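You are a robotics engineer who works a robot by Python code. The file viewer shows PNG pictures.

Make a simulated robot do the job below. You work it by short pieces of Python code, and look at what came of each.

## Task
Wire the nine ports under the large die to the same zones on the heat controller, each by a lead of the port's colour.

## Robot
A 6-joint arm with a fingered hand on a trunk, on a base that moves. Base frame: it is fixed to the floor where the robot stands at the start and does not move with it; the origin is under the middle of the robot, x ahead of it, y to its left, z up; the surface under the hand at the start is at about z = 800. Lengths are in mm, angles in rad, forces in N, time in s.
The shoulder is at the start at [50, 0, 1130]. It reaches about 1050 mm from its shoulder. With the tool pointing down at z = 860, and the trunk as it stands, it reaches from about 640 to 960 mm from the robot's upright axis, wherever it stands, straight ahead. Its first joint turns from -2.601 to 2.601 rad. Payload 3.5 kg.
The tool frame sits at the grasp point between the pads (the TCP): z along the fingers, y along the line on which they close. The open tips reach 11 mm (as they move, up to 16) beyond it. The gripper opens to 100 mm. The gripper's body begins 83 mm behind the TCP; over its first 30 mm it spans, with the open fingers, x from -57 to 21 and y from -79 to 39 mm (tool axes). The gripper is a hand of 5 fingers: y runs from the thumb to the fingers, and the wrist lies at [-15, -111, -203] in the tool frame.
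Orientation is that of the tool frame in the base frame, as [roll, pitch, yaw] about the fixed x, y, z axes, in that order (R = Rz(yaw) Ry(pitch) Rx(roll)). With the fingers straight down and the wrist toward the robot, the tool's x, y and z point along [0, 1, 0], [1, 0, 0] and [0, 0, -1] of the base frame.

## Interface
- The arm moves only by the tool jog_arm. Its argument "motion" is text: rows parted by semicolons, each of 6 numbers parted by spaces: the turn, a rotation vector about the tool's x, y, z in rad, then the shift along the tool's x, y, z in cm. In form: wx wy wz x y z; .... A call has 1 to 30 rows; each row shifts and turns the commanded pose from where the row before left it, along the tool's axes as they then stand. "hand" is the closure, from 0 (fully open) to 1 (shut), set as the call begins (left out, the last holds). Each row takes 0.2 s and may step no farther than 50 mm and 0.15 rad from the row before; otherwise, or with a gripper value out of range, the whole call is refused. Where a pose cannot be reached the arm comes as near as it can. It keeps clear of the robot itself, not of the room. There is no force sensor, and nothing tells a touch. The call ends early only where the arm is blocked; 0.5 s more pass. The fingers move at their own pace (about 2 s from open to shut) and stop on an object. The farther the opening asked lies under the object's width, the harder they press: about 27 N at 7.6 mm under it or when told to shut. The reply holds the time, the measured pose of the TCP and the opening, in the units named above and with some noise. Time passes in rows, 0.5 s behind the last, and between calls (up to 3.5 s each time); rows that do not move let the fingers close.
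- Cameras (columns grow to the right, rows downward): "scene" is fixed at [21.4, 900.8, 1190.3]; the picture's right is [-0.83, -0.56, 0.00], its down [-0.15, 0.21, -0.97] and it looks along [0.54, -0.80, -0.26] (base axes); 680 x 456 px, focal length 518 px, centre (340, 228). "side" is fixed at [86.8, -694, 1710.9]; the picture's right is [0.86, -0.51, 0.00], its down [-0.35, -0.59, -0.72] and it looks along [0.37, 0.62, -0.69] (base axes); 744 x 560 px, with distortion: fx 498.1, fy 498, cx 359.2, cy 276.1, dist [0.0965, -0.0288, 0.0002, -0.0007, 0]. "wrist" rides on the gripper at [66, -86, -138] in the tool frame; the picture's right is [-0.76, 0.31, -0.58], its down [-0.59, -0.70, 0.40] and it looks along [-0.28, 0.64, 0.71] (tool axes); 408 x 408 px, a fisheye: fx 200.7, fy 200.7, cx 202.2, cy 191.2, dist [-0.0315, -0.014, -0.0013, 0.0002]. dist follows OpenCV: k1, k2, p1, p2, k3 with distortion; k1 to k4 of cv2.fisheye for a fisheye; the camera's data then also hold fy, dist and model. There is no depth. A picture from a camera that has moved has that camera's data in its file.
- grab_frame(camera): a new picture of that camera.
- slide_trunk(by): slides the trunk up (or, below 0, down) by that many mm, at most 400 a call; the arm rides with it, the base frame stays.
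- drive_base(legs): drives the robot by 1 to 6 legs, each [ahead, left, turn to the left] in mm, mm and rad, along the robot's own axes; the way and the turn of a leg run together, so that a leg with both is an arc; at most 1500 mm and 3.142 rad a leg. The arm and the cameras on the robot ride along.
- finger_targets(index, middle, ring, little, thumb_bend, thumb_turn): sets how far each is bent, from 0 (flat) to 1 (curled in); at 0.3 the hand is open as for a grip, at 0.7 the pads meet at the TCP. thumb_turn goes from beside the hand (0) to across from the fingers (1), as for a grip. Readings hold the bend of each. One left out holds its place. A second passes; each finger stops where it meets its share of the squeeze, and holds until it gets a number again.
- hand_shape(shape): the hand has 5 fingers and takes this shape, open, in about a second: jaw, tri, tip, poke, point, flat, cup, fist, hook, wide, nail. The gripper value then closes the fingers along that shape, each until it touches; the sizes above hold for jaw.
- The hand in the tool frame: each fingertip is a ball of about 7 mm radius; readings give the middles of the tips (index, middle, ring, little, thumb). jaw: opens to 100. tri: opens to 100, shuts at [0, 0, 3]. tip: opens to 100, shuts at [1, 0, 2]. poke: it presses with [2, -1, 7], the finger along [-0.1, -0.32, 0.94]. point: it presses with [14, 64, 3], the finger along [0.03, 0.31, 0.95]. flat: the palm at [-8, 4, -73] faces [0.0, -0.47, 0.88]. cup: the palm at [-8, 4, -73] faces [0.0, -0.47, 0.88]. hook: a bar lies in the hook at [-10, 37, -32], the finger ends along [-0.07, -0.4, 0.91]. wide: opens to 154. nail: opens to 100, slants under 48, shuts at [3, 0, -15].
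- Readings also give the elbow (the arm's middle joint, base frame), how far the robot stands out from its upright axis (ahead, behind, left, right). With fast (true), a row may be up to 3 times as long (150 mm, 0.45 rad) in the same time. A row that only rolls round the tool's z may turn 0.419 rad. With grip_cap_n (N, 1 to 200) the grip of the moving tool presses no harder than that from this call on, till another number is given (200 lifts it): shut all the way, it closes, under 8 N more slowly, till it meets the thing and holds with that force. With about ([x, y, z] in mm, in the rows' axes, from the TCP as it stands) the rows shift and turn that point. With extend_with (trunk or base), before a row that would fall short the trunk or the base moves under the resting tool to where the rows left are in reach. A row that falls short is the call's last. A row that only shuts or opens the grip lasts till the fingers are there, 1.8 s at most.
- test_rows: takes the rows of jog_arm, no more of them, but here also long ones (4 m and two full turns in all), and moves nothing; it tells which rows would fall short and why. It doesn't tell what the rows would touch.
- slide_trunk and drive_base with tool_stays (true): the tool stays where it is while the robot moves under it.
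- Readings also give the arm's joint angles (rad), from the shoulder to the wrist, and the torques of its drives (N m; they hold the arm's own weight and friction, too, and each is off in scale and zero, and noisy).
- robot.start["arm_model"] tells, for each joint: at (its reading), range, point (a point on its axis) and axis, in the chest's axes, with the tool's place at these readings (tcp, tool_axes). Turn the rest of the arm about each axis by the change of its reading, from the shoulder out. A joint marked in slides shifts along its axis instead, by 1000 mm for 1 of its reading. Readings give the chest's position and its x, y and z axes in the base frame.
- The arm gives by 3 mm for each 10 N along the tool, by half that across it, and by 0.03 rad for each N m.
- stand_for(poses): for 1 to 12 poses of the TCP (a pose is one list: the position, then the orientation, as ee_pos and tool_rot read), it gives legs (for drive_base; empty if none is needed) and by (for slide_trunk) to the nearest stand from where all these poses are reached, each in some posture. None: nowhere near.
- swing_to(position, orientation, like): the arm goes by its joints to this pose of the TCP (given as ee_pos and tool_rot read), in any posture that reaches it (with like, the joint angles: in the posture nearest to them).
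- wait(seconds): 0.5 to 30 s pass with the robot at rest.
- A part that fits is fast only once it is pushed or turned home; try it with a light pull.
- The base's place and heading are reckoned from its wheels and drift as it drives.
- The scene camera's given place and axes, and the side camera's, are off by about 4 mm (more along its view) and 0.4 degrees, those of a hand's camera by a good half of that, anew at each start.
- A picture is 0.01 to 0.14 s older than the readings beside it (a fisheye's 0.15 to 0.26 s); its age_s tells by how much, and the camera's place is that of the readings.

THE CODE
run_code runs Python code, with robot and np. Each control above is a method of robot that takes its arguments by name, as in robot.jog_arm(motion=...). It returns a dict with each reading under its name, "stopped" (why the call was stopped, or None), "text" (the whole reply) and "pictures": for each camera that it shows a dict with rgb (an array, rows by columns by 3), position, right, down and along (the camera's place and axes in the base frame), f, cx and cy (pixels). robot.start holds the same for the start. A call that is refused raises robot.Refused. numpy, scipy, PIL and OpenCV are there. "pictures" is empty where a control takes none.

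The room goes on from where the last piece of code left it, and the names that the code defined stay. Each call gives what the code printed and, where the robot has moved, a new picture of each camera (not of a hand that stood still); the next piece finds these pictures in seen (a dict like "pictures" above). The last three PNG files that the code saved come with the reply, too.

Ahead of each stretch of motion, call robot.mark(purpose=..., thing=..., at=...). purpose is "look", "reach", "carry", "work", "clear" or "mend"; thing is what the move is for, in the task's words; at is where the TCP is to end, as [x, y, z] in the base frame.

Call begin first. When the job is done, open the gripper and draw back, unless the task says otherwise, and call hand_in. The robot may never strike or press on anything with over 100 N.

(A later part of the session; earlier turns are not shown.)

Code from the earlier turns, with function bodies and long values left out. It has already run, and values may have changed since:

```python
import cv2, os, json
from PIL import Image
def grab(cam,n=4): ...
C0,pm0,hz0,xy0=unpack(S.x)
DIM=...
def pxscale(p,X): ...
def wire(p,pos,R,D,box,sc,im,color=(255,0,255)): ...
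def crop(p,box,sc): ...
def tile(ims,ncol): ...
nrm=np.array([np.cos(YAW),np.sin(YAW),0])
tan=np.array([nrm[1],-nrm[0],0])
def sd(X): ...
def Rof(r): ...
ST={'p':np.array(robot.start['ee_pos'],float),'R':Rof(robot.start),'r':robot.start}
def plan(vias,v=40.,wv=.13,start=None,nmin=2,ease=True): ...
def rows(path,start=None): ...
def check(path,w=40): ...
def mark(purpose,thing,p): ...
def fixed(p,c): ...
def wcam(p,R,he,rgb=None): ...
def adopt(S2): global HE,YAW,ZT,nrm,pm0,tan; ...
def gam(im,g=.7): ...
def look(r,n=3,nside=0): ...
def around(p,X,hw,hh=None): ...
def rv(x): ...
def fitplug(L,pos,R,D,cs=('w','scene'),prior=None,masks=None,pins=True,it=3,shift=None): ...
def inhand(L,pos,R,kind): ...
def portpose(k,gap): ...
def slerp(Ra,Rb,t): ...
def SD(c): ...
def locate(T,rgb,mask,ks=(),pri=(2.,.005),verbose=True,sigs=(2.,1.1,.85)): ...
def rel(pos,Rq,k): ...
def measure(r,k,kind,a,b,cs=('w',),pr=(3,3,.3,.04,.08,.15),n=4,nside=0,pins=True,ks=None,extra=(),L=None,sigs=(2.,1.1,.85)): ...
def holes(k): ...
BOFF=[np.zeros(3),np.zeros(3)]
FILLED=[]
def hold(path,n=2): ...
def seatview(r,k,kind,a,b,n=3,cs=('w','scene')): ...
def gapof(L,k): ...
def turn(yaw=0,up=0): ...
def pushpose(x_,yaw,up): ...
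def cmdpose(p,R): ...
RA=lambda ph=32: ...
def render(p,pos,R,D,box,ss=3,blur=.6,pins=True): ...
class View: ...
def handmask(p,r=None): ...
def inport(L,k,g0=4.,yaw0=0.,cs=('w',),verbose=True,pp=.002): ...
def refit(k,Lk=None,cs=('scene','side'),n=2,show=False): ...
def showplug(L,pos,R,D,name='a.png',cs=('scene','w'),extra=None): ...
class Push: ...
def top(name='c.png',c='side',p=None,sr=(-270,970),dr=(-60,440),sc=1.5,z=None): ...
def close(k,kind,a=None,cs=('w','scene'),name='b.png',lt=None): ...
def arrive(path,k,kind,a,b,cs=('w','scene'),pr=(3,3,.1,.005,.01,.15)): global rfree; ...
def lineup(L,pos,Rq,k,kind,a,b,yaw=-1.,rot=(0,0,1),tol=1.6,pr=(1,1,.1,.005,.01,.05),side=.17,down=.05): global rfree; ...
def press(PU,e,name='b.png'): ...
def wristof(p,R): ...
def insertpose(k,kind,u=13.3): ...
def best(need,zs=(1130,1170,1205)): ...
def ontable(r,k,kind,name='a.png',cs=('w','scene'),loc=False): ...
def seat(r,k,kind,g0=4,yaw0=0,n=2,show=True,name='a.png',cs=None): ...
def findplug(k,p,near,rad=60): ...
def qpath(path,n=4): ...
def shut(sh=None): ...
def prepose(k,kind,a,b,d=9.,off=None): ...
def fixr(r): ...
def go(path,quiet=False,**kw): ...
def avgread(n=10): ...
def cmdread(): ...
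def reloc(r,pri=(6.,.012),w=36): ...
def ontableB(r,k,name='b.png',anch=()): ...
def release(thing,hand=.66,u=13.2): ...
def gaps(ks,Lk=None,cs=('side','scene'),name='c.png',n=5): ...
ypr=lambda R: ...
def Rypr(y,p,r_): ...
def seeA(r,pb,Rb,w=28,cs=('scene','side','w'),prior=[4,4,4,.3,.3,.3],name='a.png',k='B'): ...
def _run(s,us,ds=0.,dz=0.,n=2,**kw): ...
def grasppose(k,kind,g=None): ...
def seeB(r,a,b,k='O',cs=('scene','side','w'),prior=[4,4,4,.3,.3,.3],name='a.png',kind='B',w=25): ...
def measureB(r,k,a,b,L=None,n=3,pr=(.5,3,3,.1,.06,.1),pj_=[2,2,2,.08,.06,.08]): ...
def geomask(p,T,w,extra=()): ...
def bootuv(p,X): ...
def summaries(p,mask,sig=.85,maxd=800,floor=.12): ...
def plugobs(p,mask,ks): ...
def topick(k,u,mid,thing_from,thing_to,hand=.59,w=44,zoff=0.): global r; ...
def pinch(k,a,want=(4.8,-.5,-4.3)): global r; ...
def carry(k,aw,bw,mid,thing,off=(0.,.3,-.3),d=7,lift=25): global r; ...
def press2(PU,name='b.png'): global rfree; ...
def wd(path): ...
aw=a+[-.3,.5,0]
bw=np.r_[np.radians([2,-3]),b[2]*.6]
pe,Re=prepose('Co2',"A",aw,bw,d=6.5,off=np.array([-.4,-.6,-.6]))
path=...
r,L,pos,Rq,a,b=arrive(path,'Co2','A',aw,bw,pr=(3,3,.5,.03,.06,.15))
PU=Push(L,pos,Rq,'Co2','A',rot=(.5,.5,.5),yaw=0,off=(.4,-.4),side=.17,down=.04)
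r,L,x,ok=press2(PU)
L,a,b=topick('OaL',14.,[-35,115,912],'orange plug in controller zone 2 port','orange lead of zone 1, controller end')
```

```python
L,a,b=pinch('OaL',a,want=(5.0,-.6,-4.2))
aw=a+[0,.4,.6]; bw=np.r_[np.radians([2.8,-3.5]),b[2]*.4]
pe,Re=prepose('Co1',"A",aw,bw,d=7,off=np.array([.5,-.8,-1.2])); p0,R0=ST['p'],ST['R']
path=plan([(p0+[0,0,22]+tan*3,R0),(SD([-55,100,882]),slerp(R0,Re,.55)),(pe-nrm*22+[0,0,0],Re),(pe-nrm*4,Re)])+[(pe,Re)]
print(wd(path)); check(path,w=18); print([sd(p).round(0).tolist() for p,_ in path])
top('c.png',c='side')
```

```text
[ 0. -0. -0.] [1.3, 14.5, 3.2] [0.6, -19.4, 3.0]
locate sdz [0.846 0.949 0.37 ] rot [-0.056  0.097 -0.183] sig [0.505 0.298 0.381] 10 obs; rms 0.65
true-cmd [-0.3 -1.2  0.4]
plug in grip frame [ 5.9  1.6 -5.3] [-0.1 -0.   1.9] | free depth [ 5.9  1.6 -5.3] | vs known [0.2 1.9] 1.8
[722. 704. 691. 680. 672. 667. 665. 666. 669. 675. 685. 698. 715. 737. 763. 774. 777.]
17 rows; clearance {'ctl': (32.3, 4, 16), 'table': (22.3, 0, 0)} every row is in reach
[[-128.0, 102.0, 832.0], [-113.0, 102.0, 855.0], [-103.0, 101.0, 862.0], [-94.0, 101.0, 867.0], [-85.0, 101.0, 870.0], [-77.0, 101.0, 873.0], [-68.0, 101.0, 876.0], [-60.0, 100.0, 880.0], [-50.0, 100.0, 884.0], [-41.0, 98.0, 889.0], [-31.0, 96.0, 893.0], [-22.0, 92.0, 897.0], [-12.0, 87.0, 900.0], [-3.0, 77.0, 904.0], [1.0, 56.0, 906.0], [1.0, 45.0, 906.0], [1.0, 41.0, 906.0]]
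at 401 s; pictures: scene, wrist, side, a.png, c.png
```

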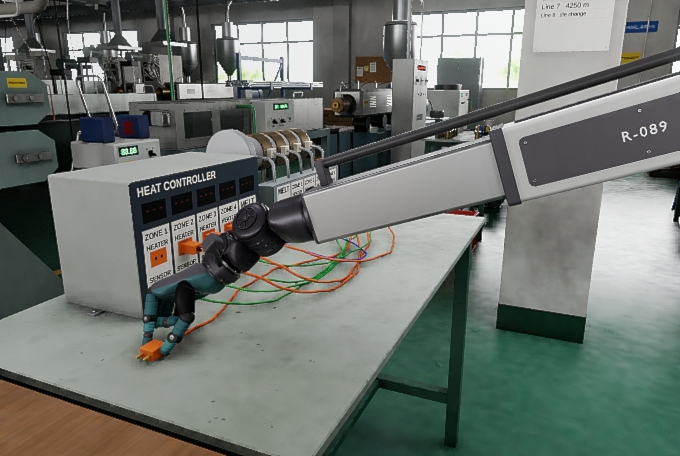

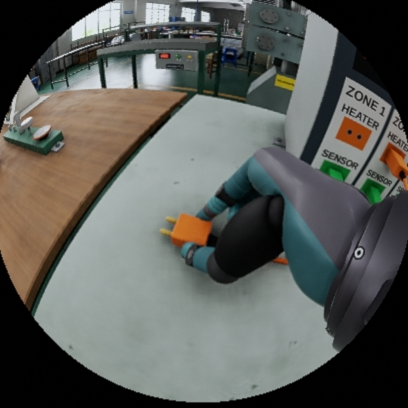

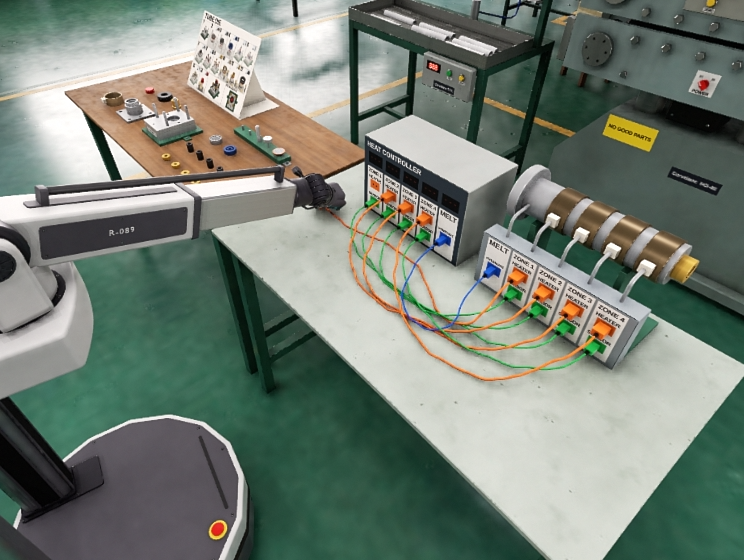

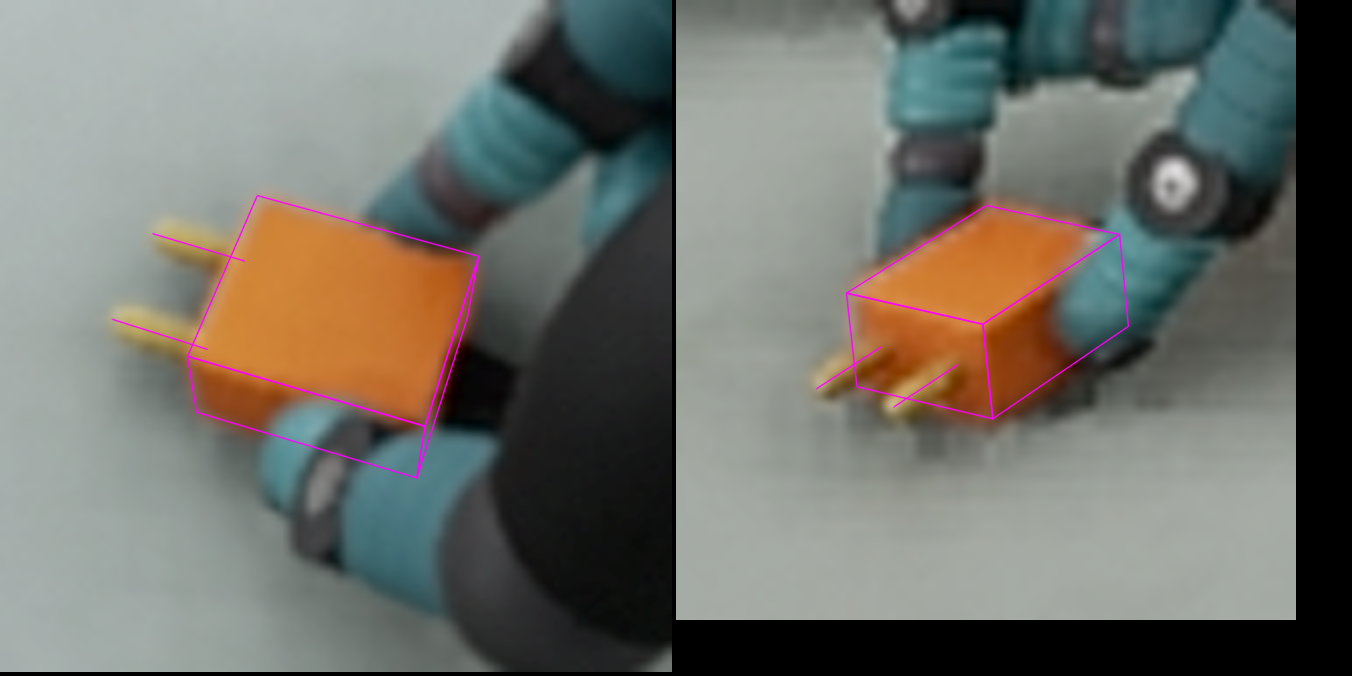

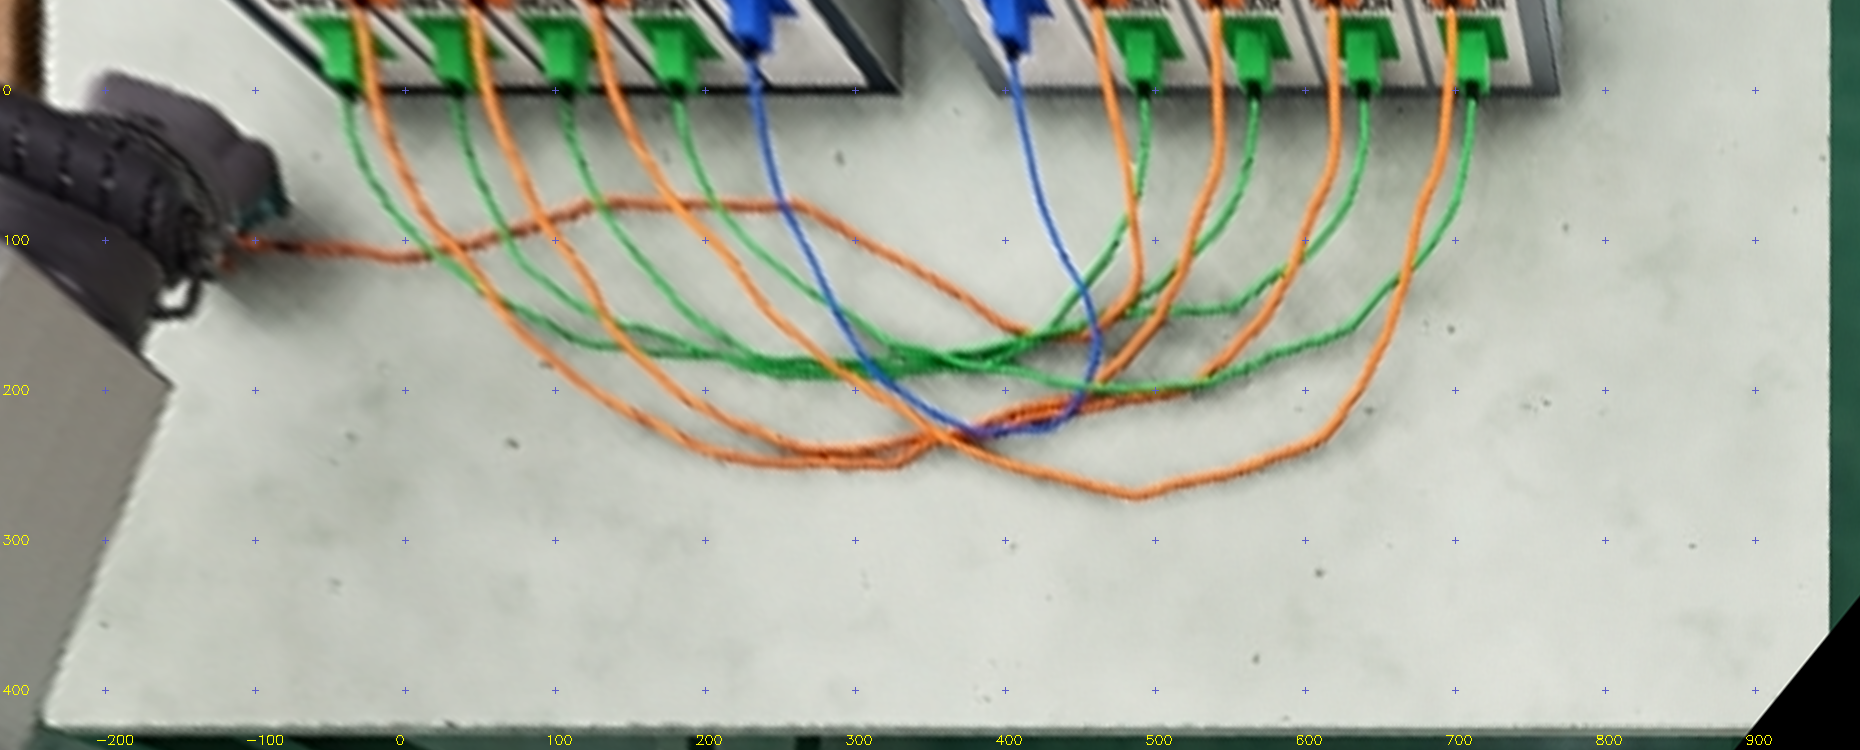

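```python
mark('carry','orange lead to controller zone 1 heater port',pe)
r,L,pos,Rq,a,b=arrive(path,'Co1','A',aw,bw,pr=(3,3,.5,.04,.08,.15))
print('Co2',end=' '); _=inport(L,'Co2',.5,0,cs=('w',))
```

```text
w 14.6 tips [1.3, 14.5, 3.2] [2.1, -20.2, 3.0] q [-0.415, 1.389, 0.0, 0.297, -0.871, -1.216, 2.239]
locate sdz [-0.136 -0.667 -0.138] rot [ 0.166  0.085 -0.184] sig [0.135 0.16  0.185] 19 obs; rms 1.31
in hand [ 6.61  1.92 -4.47] [ 4.9 -0.5 -1.1] sig [0.07 0.17 0.26 0.01 0.01 0.  ]
pin tip ds 2.20 d 6.73 dz -0.72; roll/pitch/yaw [ 2.1  3.1 -2.1]
free: pin tip ds 2.36 d 6.54 dz -0.81; roll/pitch/yaw [ 1.2  2.  -1.7] [0.065 0.128 0.164 0.008 0.007 0.004]
true-cmd [ 0.364 -1.974 -0.552]
Co2 gap 0.42 yaw -1.2 pitch -0.1 ds -0.45 rms 0.66
at 405 s; pictures: scene, wrist, side, a.png
```

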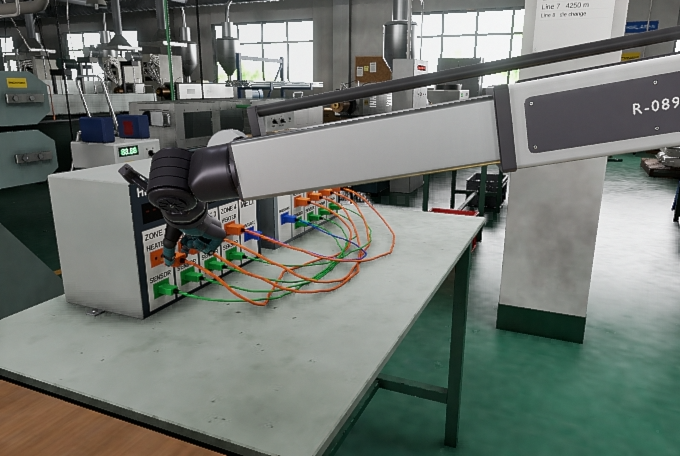

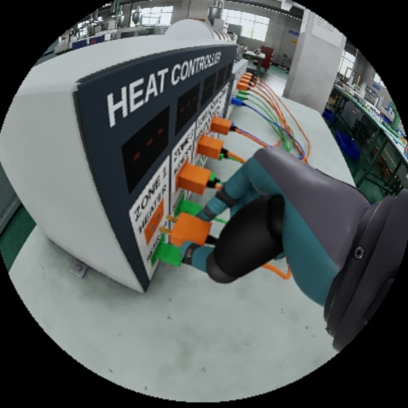

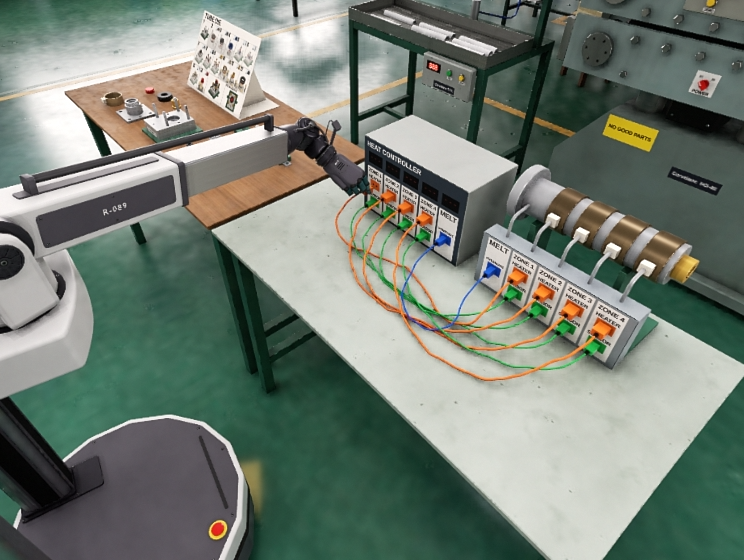

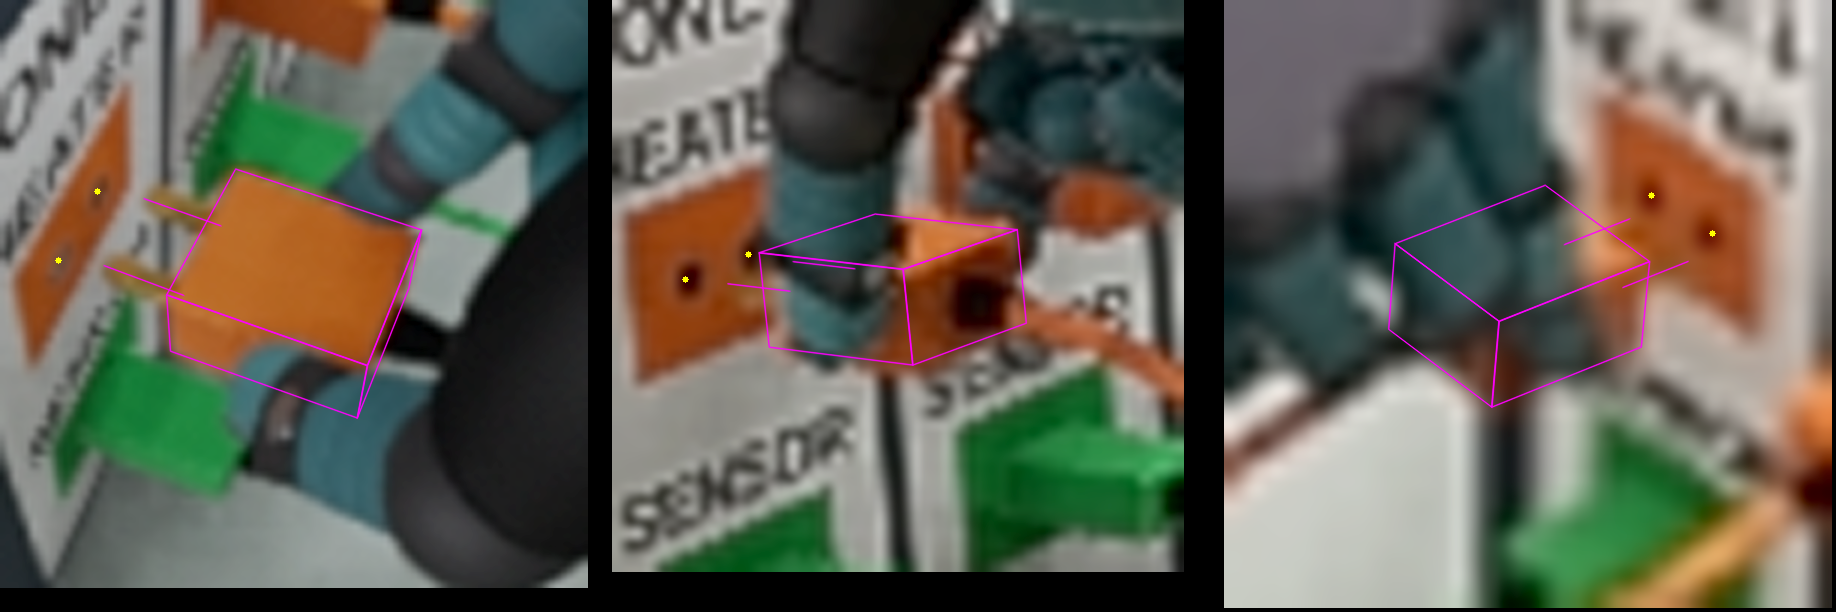

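```python
mark('work','press orange plug into controller zone 1 port',pm0['Co1']-nrm*12+[0,0,4])
pf,Rf=L['free']; af,bf=inhand(L,pf,Rf,'A')
PU=Push(L,pf,Rf,'Co1','A',rot=(.6,.5,.5),yaw=0,off=(.5,0))
r=go(hold([PU.at(-4.4),PU.at(-2.8)]),quiet=True); rfree=r
L,pos,Rq,a,b=measure(r,'Co1','A',af,bf,n=3,nside=2,pr=(1,1,.3,.02,.03,.05))
pf,Rf,x,sg=fitplug(L,pos,Rq,DIM['O'],cs=('w','scene'),prior=[2,2,2,.05,.05,.05]); print(rel(pf,Rf,'Co1'),'true-cmd',L['T'][0]-ST['p'])
showplug(L,pf,Rf,DIM['O'],cs=('w','scene'),extra=holes('Co1'))
```

```text
locate sdz [-0.548 -0.163  0.09 ] rot [ 0.105  0.13  -0.094] sig [0.139 0.169 0.186] 18 obs; rms 1.03
in hand [ 6.76  1.53 -5.03] [ 4.7 -1.  -0.6] sig [0.07 0.14 0.21 0.01 0.01 0.  ]
pin tip ds 0.92 d 3.20 dz -0.95; roll/pitch/yaw [ 1.2  1.6 -1.1]
pin tip ds 0.83 d 3.21 dz -0.74; roll/pitch/yaw [ 0.8  1.4 -0.9] true-cmd [ 0.062 -2.207 -1.244]
at 406 s; pictures: scene, wrist, side, a.png
```

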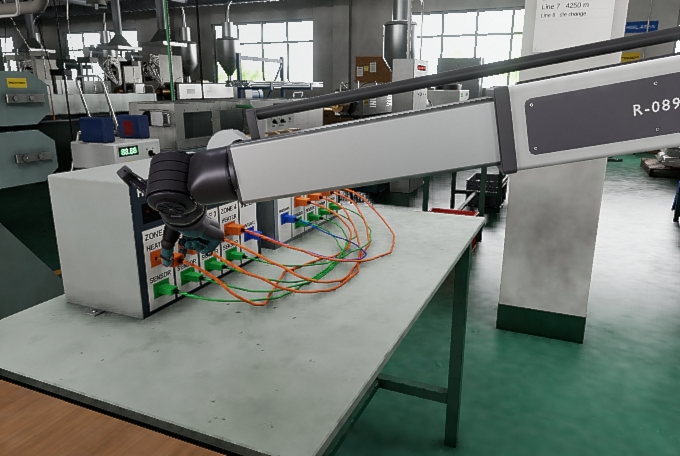

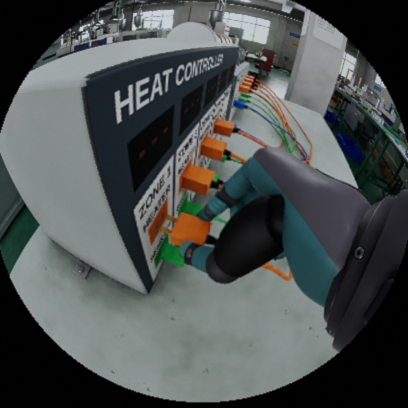

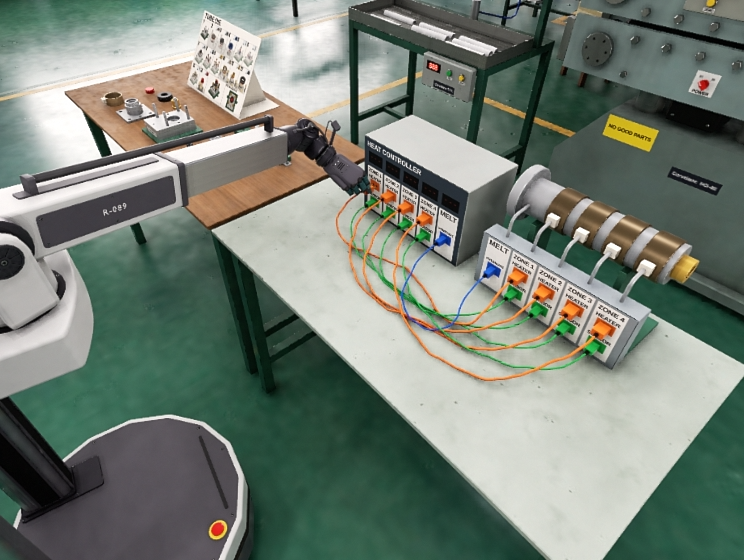

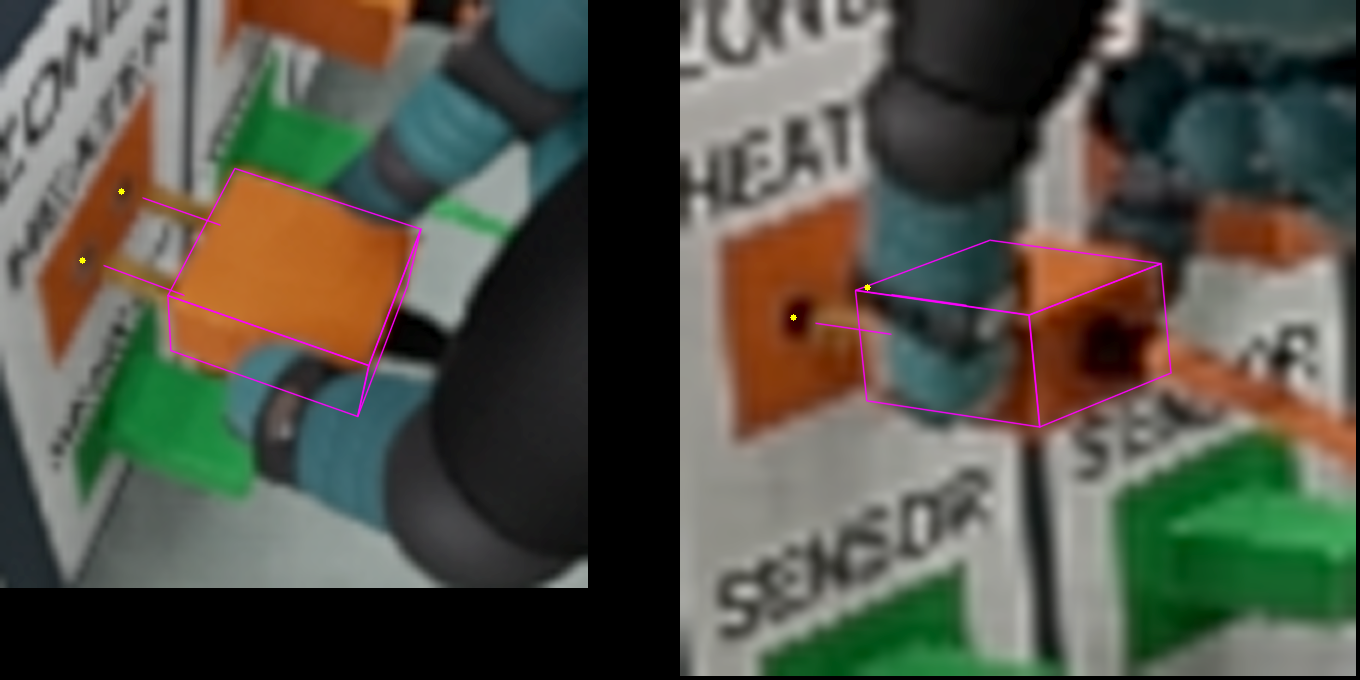

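```python
PU=Push(L,pf,Rf,'Co1','A',off=(.3,0),side=.17,down=.05)
r,L,x,ok=press(PU,np.array([.8,3.2,-.7])); print(ok)
```

```text
u 13 F [-3.6 11.3  0.5] tips [-0.3, 17.2, 2.8] [0.3, -16.6, 1.6]
locate sdz [-0.772  0.724  0.294] rot [0.142 0.148 0.226] sig [0.21  0.312 0.329] 13 obs; rms 0.9
gap 5.81 yaw 2.5 pitch 0.3 ds -1.05 rms 0.83
in hand [ 5.5 -1.4 -6.9] [ 3.4 -2.6  3. ] true-cmd [-4.3 -1.8  0.4] tool sdz [-1.8 25.7  7.2]
u 22 F [-3.9 18.6  2. ] tips [-0.5, 17.4, 4.6] [-2.0, -16.2, 2.1]
locate sdz [-1.301  0.394 -0.222] rot [ 0.103  0.126 -0.01 ] sig [0.234 0.417 0.422] 15 obs; rms 2.3
gap 0.71 yaw 2.2 pitch -0.0 ds -0.79 rms 0.77
in hand [ 3.5 -2.  -7.4] [ 3.4 -3.1  2.9] true-cmd [-5.8 -3.9  1.1] tool sdz [-2.5 18.6  7.4]
u 10.5 F [-2.4 -4.6  1.1] tips [-0.5, 17.4, 4.6] [1.2, -15.9, 2.0]
locate sdz [ 0.148 -1.376 -1.008] rot [ 0.128  0.073 -0.004] sig [0.241 0.368 0.379] 13 obs; rms 1.73
gap 0.62 yaw 0.9 pitch -0.0 ds -0.37 rms 0.76
in hand [ 6.  -1.4 -5.7] [ 3.5 -2.7  1.2] true-cmd [ 2.8 -1.  -1. ] tool sdz [-1.8 21.1  5.9]
True
at 410 s; pictures: scene, wrist, side, b.png, a.png
```

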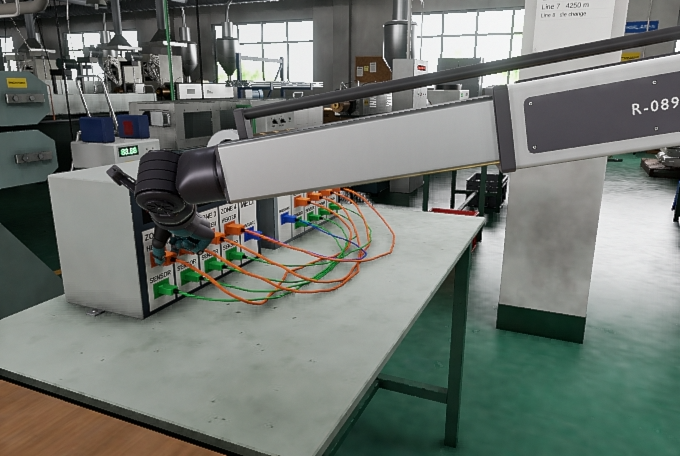

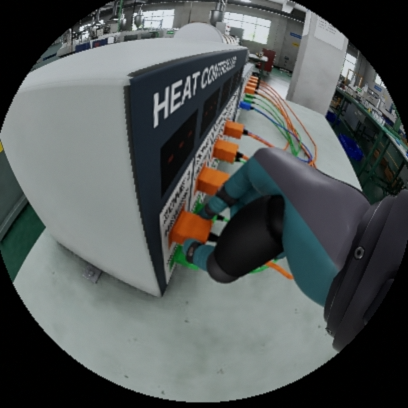

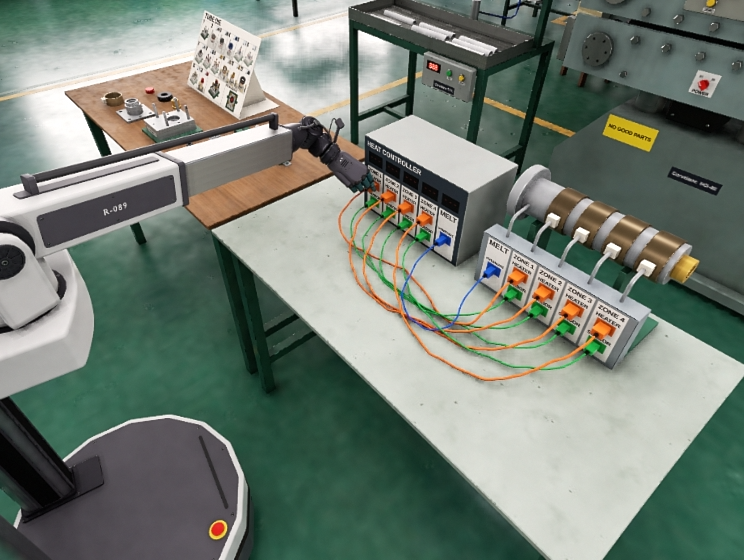

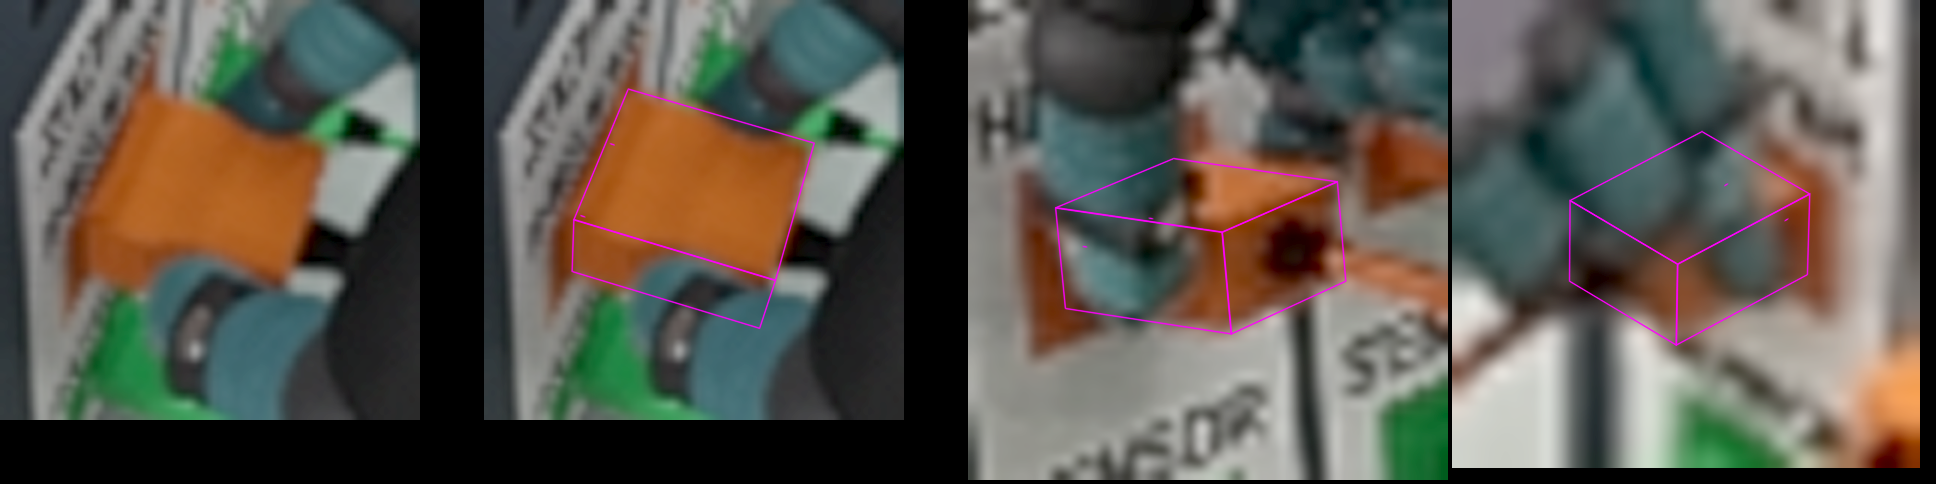

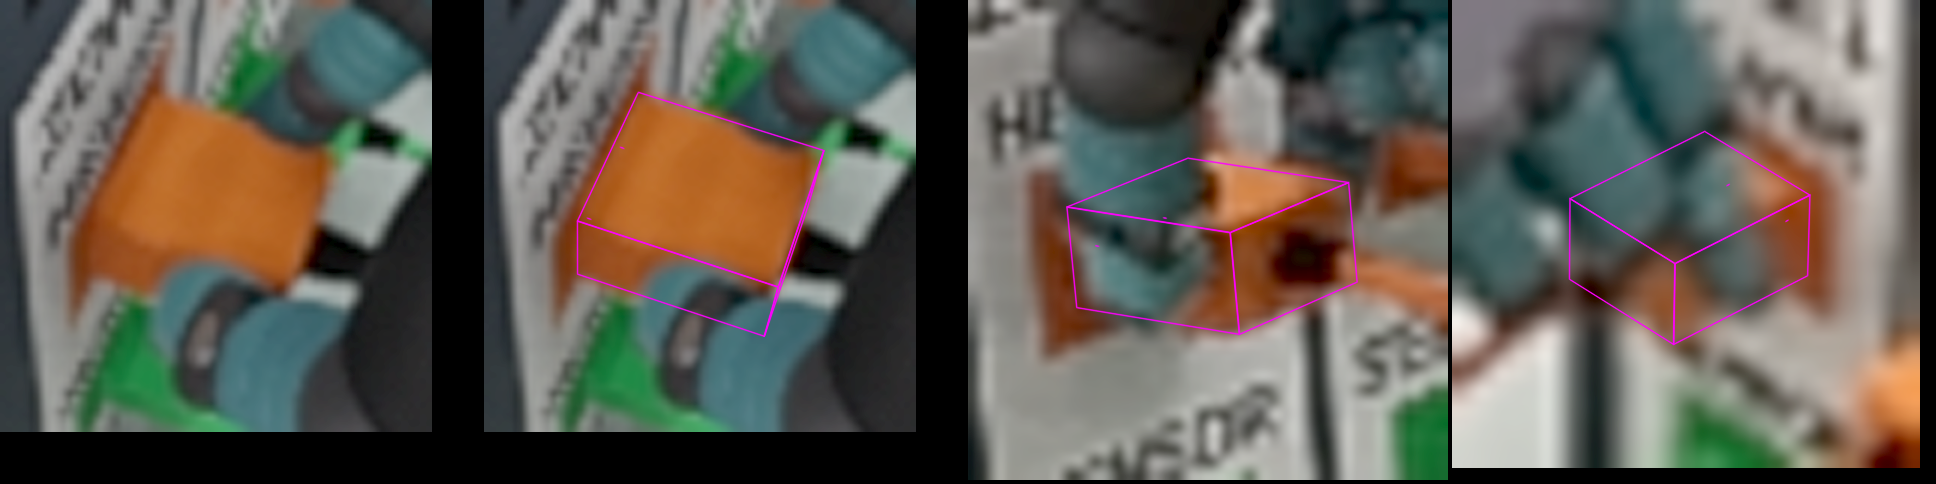

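```python
u=13.8; st=PU.at(u); c0=sd(st[0])
end=SD([-10,190,1030])
pall=plan([(SD(c0+[0,22,22]),st[1]),(SD(c0+[-2,70,62]),st[1]),(end,st[1])],start=st,v=36.)
print([sd(p).round(0).tolist() for p,_ in pall],wd(pall)); assert robot.test_rows(motion=rows([st]+pall))['text'].startswith('every row')
FILLED.append('Co1'); mark('clear','orange plug in controller zone 1 port',end)
r=go([PU.at(u-.4),PU.at(u),PU.at(u),PU.at(u)]+pall[:2],hand=.59,quiet=True)
L=look(r,3,0); Te=(np.array(r['ee_pos'])+BOFF[0],rv(BOFF[1])@Rof(r))
ex=[(pm0[j]-nrm*d_,rr_) for j in FILLED for d_,rr_ in((8,19),(24,19),(45,10))]
Tl,ob=locate(Te,L['w']['rgb'],geomask(wcam(*Te,HE,L['w']['rgb']),Te,44,ex),()); L['w']=wcam(*Tl,HE,L['w']['rgb']); L['T']=Tl
ims=[]
for j in ['Co1','Cg1','Co2','Co3']:
    print(j,end=' '); x,(pp_,RR_)=inport(L,j,.5,0,cs=('w',)); bb=around(L['w'],pp_,30); im=gam(crop(L['w'],bb,8),.7); wire(L['w'],*portpose(j,0),dict(DIM[j[1].upper()],pl=.1),bb,8,im); ims.append(im)
Image.fromarray(tile(ims,4)).save('a.png')
r=go(hold(pall[2:],1),hand=0.)
```

```text
[[-4.0, 32.0, 918.0], [-4.0, 55.0, 940.0], [-5.0, 80.0, 960.0], [-7.0, 107.0, 980.0], [-8.0, 134.0, 998.0], [-9.0, 161.0, 1015.0], [-10.0, 181.0, 1026.0], [-10.0, 190.0, 1030.0]] [782. 756. 729. 702. 675. 648. 629. 621.]
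locate sdz [-0.422  0.539 -0.464] rot [ 0.038  0.191 -0.159] sig [0.203 0.192 0.278] 15 obs; rms 0.54
Co1 gap 0.63 yaw -0.4 pitch 0.1 ds -0.64 rms 0.73
Cg1 gap 2.63 yaw 4.5 pitch 0.0 ds -5.47 rms 1.95
Co2 gap 1.22 yaw -2.0 pitch -0.1 ds -0.39 rms 1.06
Co3 gap 0.90 yaw -3.0 pitch -0.1 ds -0.06 rms 0.69
t 413.7 stopped None ee [np.float64(575.3), np.float64(340.2), np.float64(1028.4)] w 99.8 q [-0.496, 1.538, 0.0, 0.14, -0.864, -1.358, 2.182] chest [-157.1, 144.2, 1206.8]
  tips [[-0.4, 55.2, -0.8], [-8.3, -12.0, -31.8], [-23.9, -16.8, -41.0], [-32.8, -16.1, -49.2], [0.6, -58.6, 3.3]] bend [0.3, 0.91, 0.93, 0.96, 0.28, 0.98] tau [-0.26, 15.95, 0.98, -0.19, -0.86, -0.12, 0.17]
  meas-cmd [-0.9  0.4 -1.6] rot deg [-0.3  -0.18 -0.32]
at 414 s; pictures: scene, wrist, side, a.png
```

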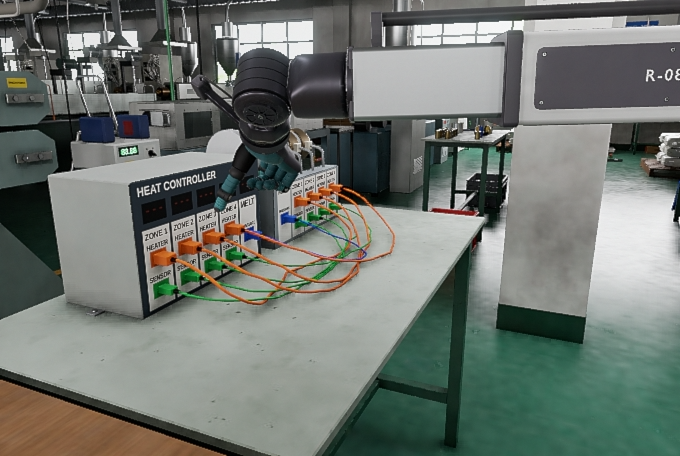

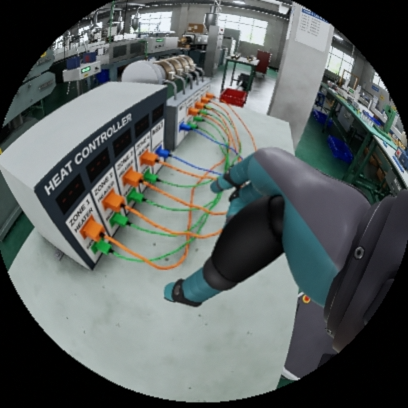

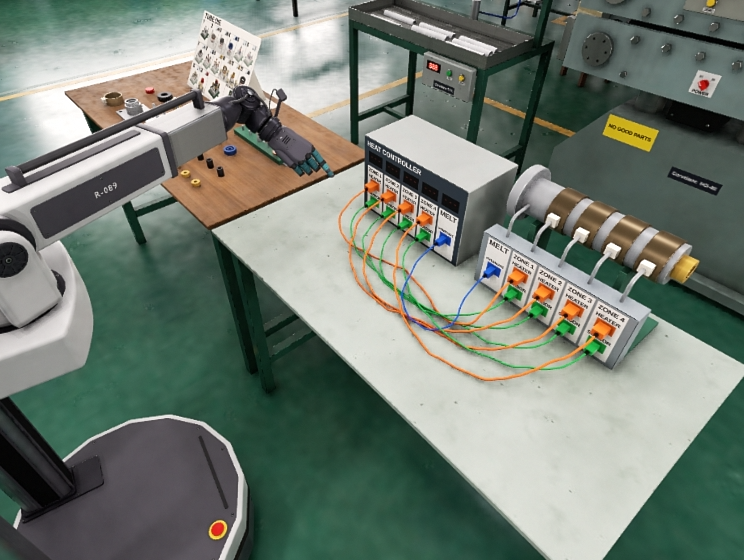

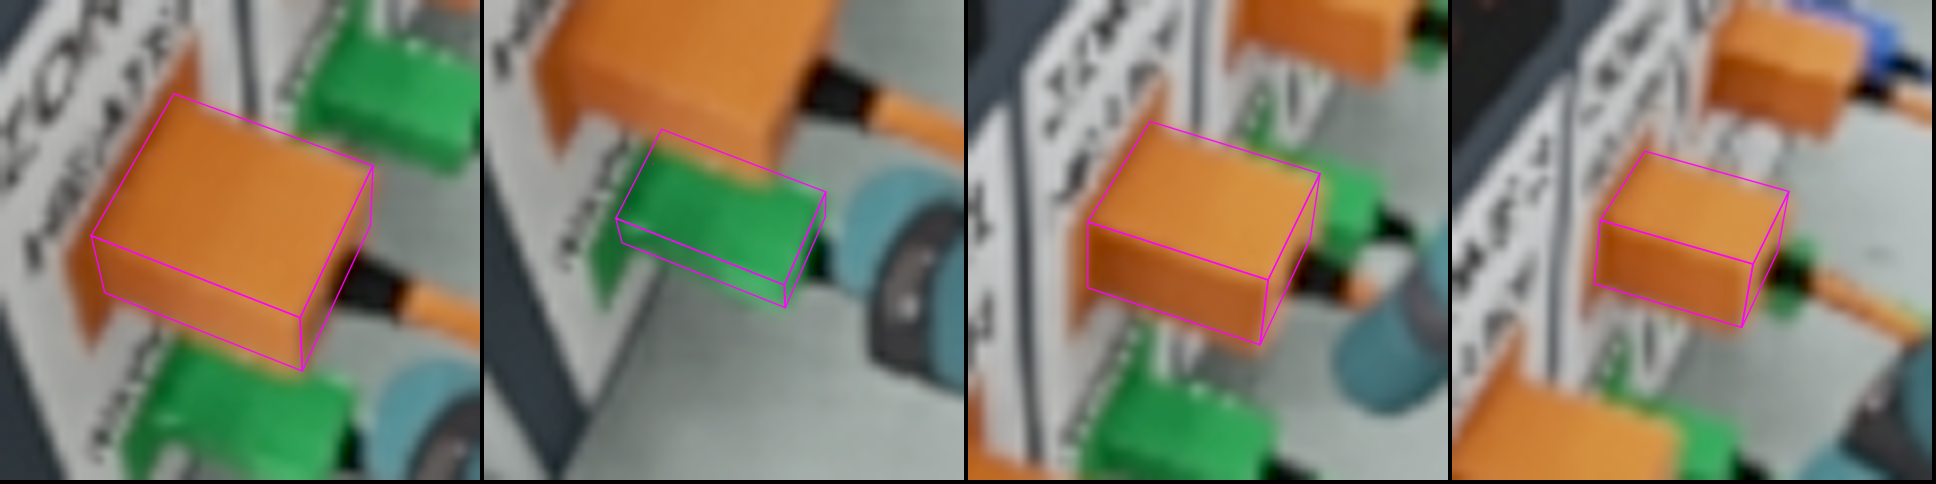

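```python
Lk={c:fixed(grab(c,8),c) for c in ('side','scene')}
ims=[]
for c,ks in (('side',['Db0','Dg1','Dg2','Dg3','Dg4','Do1','Do2','Do3','Do4']),('side',['Cb0','Cg1','Cg2','Cg3','Cg4','Co1','Co2','Co3','Co4']),('scene',['Cb0','Cg1','Cg2','Cg3','Cg4','Co1','Co2','Co3','Co4'])):
    for j in ks:
        pos,Rq=portpose(j,0); hw=int(pxscale(Lk[c],pos)*28)+3; bb=around(Lk[c],pos,hw); im=gam(crop(Lk[c],bb,12),.8); wire(Lk[c],pos,Rq,dict(DIM[j[1].upper()],pl=.1),bb,12,im)
        im=cv2.resize(im,(320,320),interpolation=cv2.INTER_AREA); cv2.putText(im,j,(4,20),0,.7,(255,255,0),2); ims.append(im)
Image.fromarray(tile(ims,6)).save('a.png')
big=cv2.resize(Lk['side']['rgb'][150:400,320:660],None,fx=5.5,fy=5.5,interpolation=cv2.INTER_CUBIC); Image.fromarray(big.astype(np.uint8)).save('b.png')
s0=robot.start['pictures']['side']['rgb']; s1=Lk['side']['rgb']
df=np.abs(s0.astype(int)-s1.astype(int)).max(2); Image.fromarray(np.hstack([s0,np.dstack([np.clip(df*2,0,255)]*3).astype(np.uint8)])).save('c.png'); print(len(set(FILLED)),sorted(FILLED))
```

```text
18 ['Cb0', 'Cg1', 'Cg2', 'Cg3', 'Cg4', 'Co1', 'Co2', 'Co3', 'Co4', 'Db0', 'Dg1', 'Dg2', 'Dg3', 'Dg4', 'Do1', 'Do2', 'Do3', 'Do4']
at 414 s; pictures: a.png, b.png, c.png
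```

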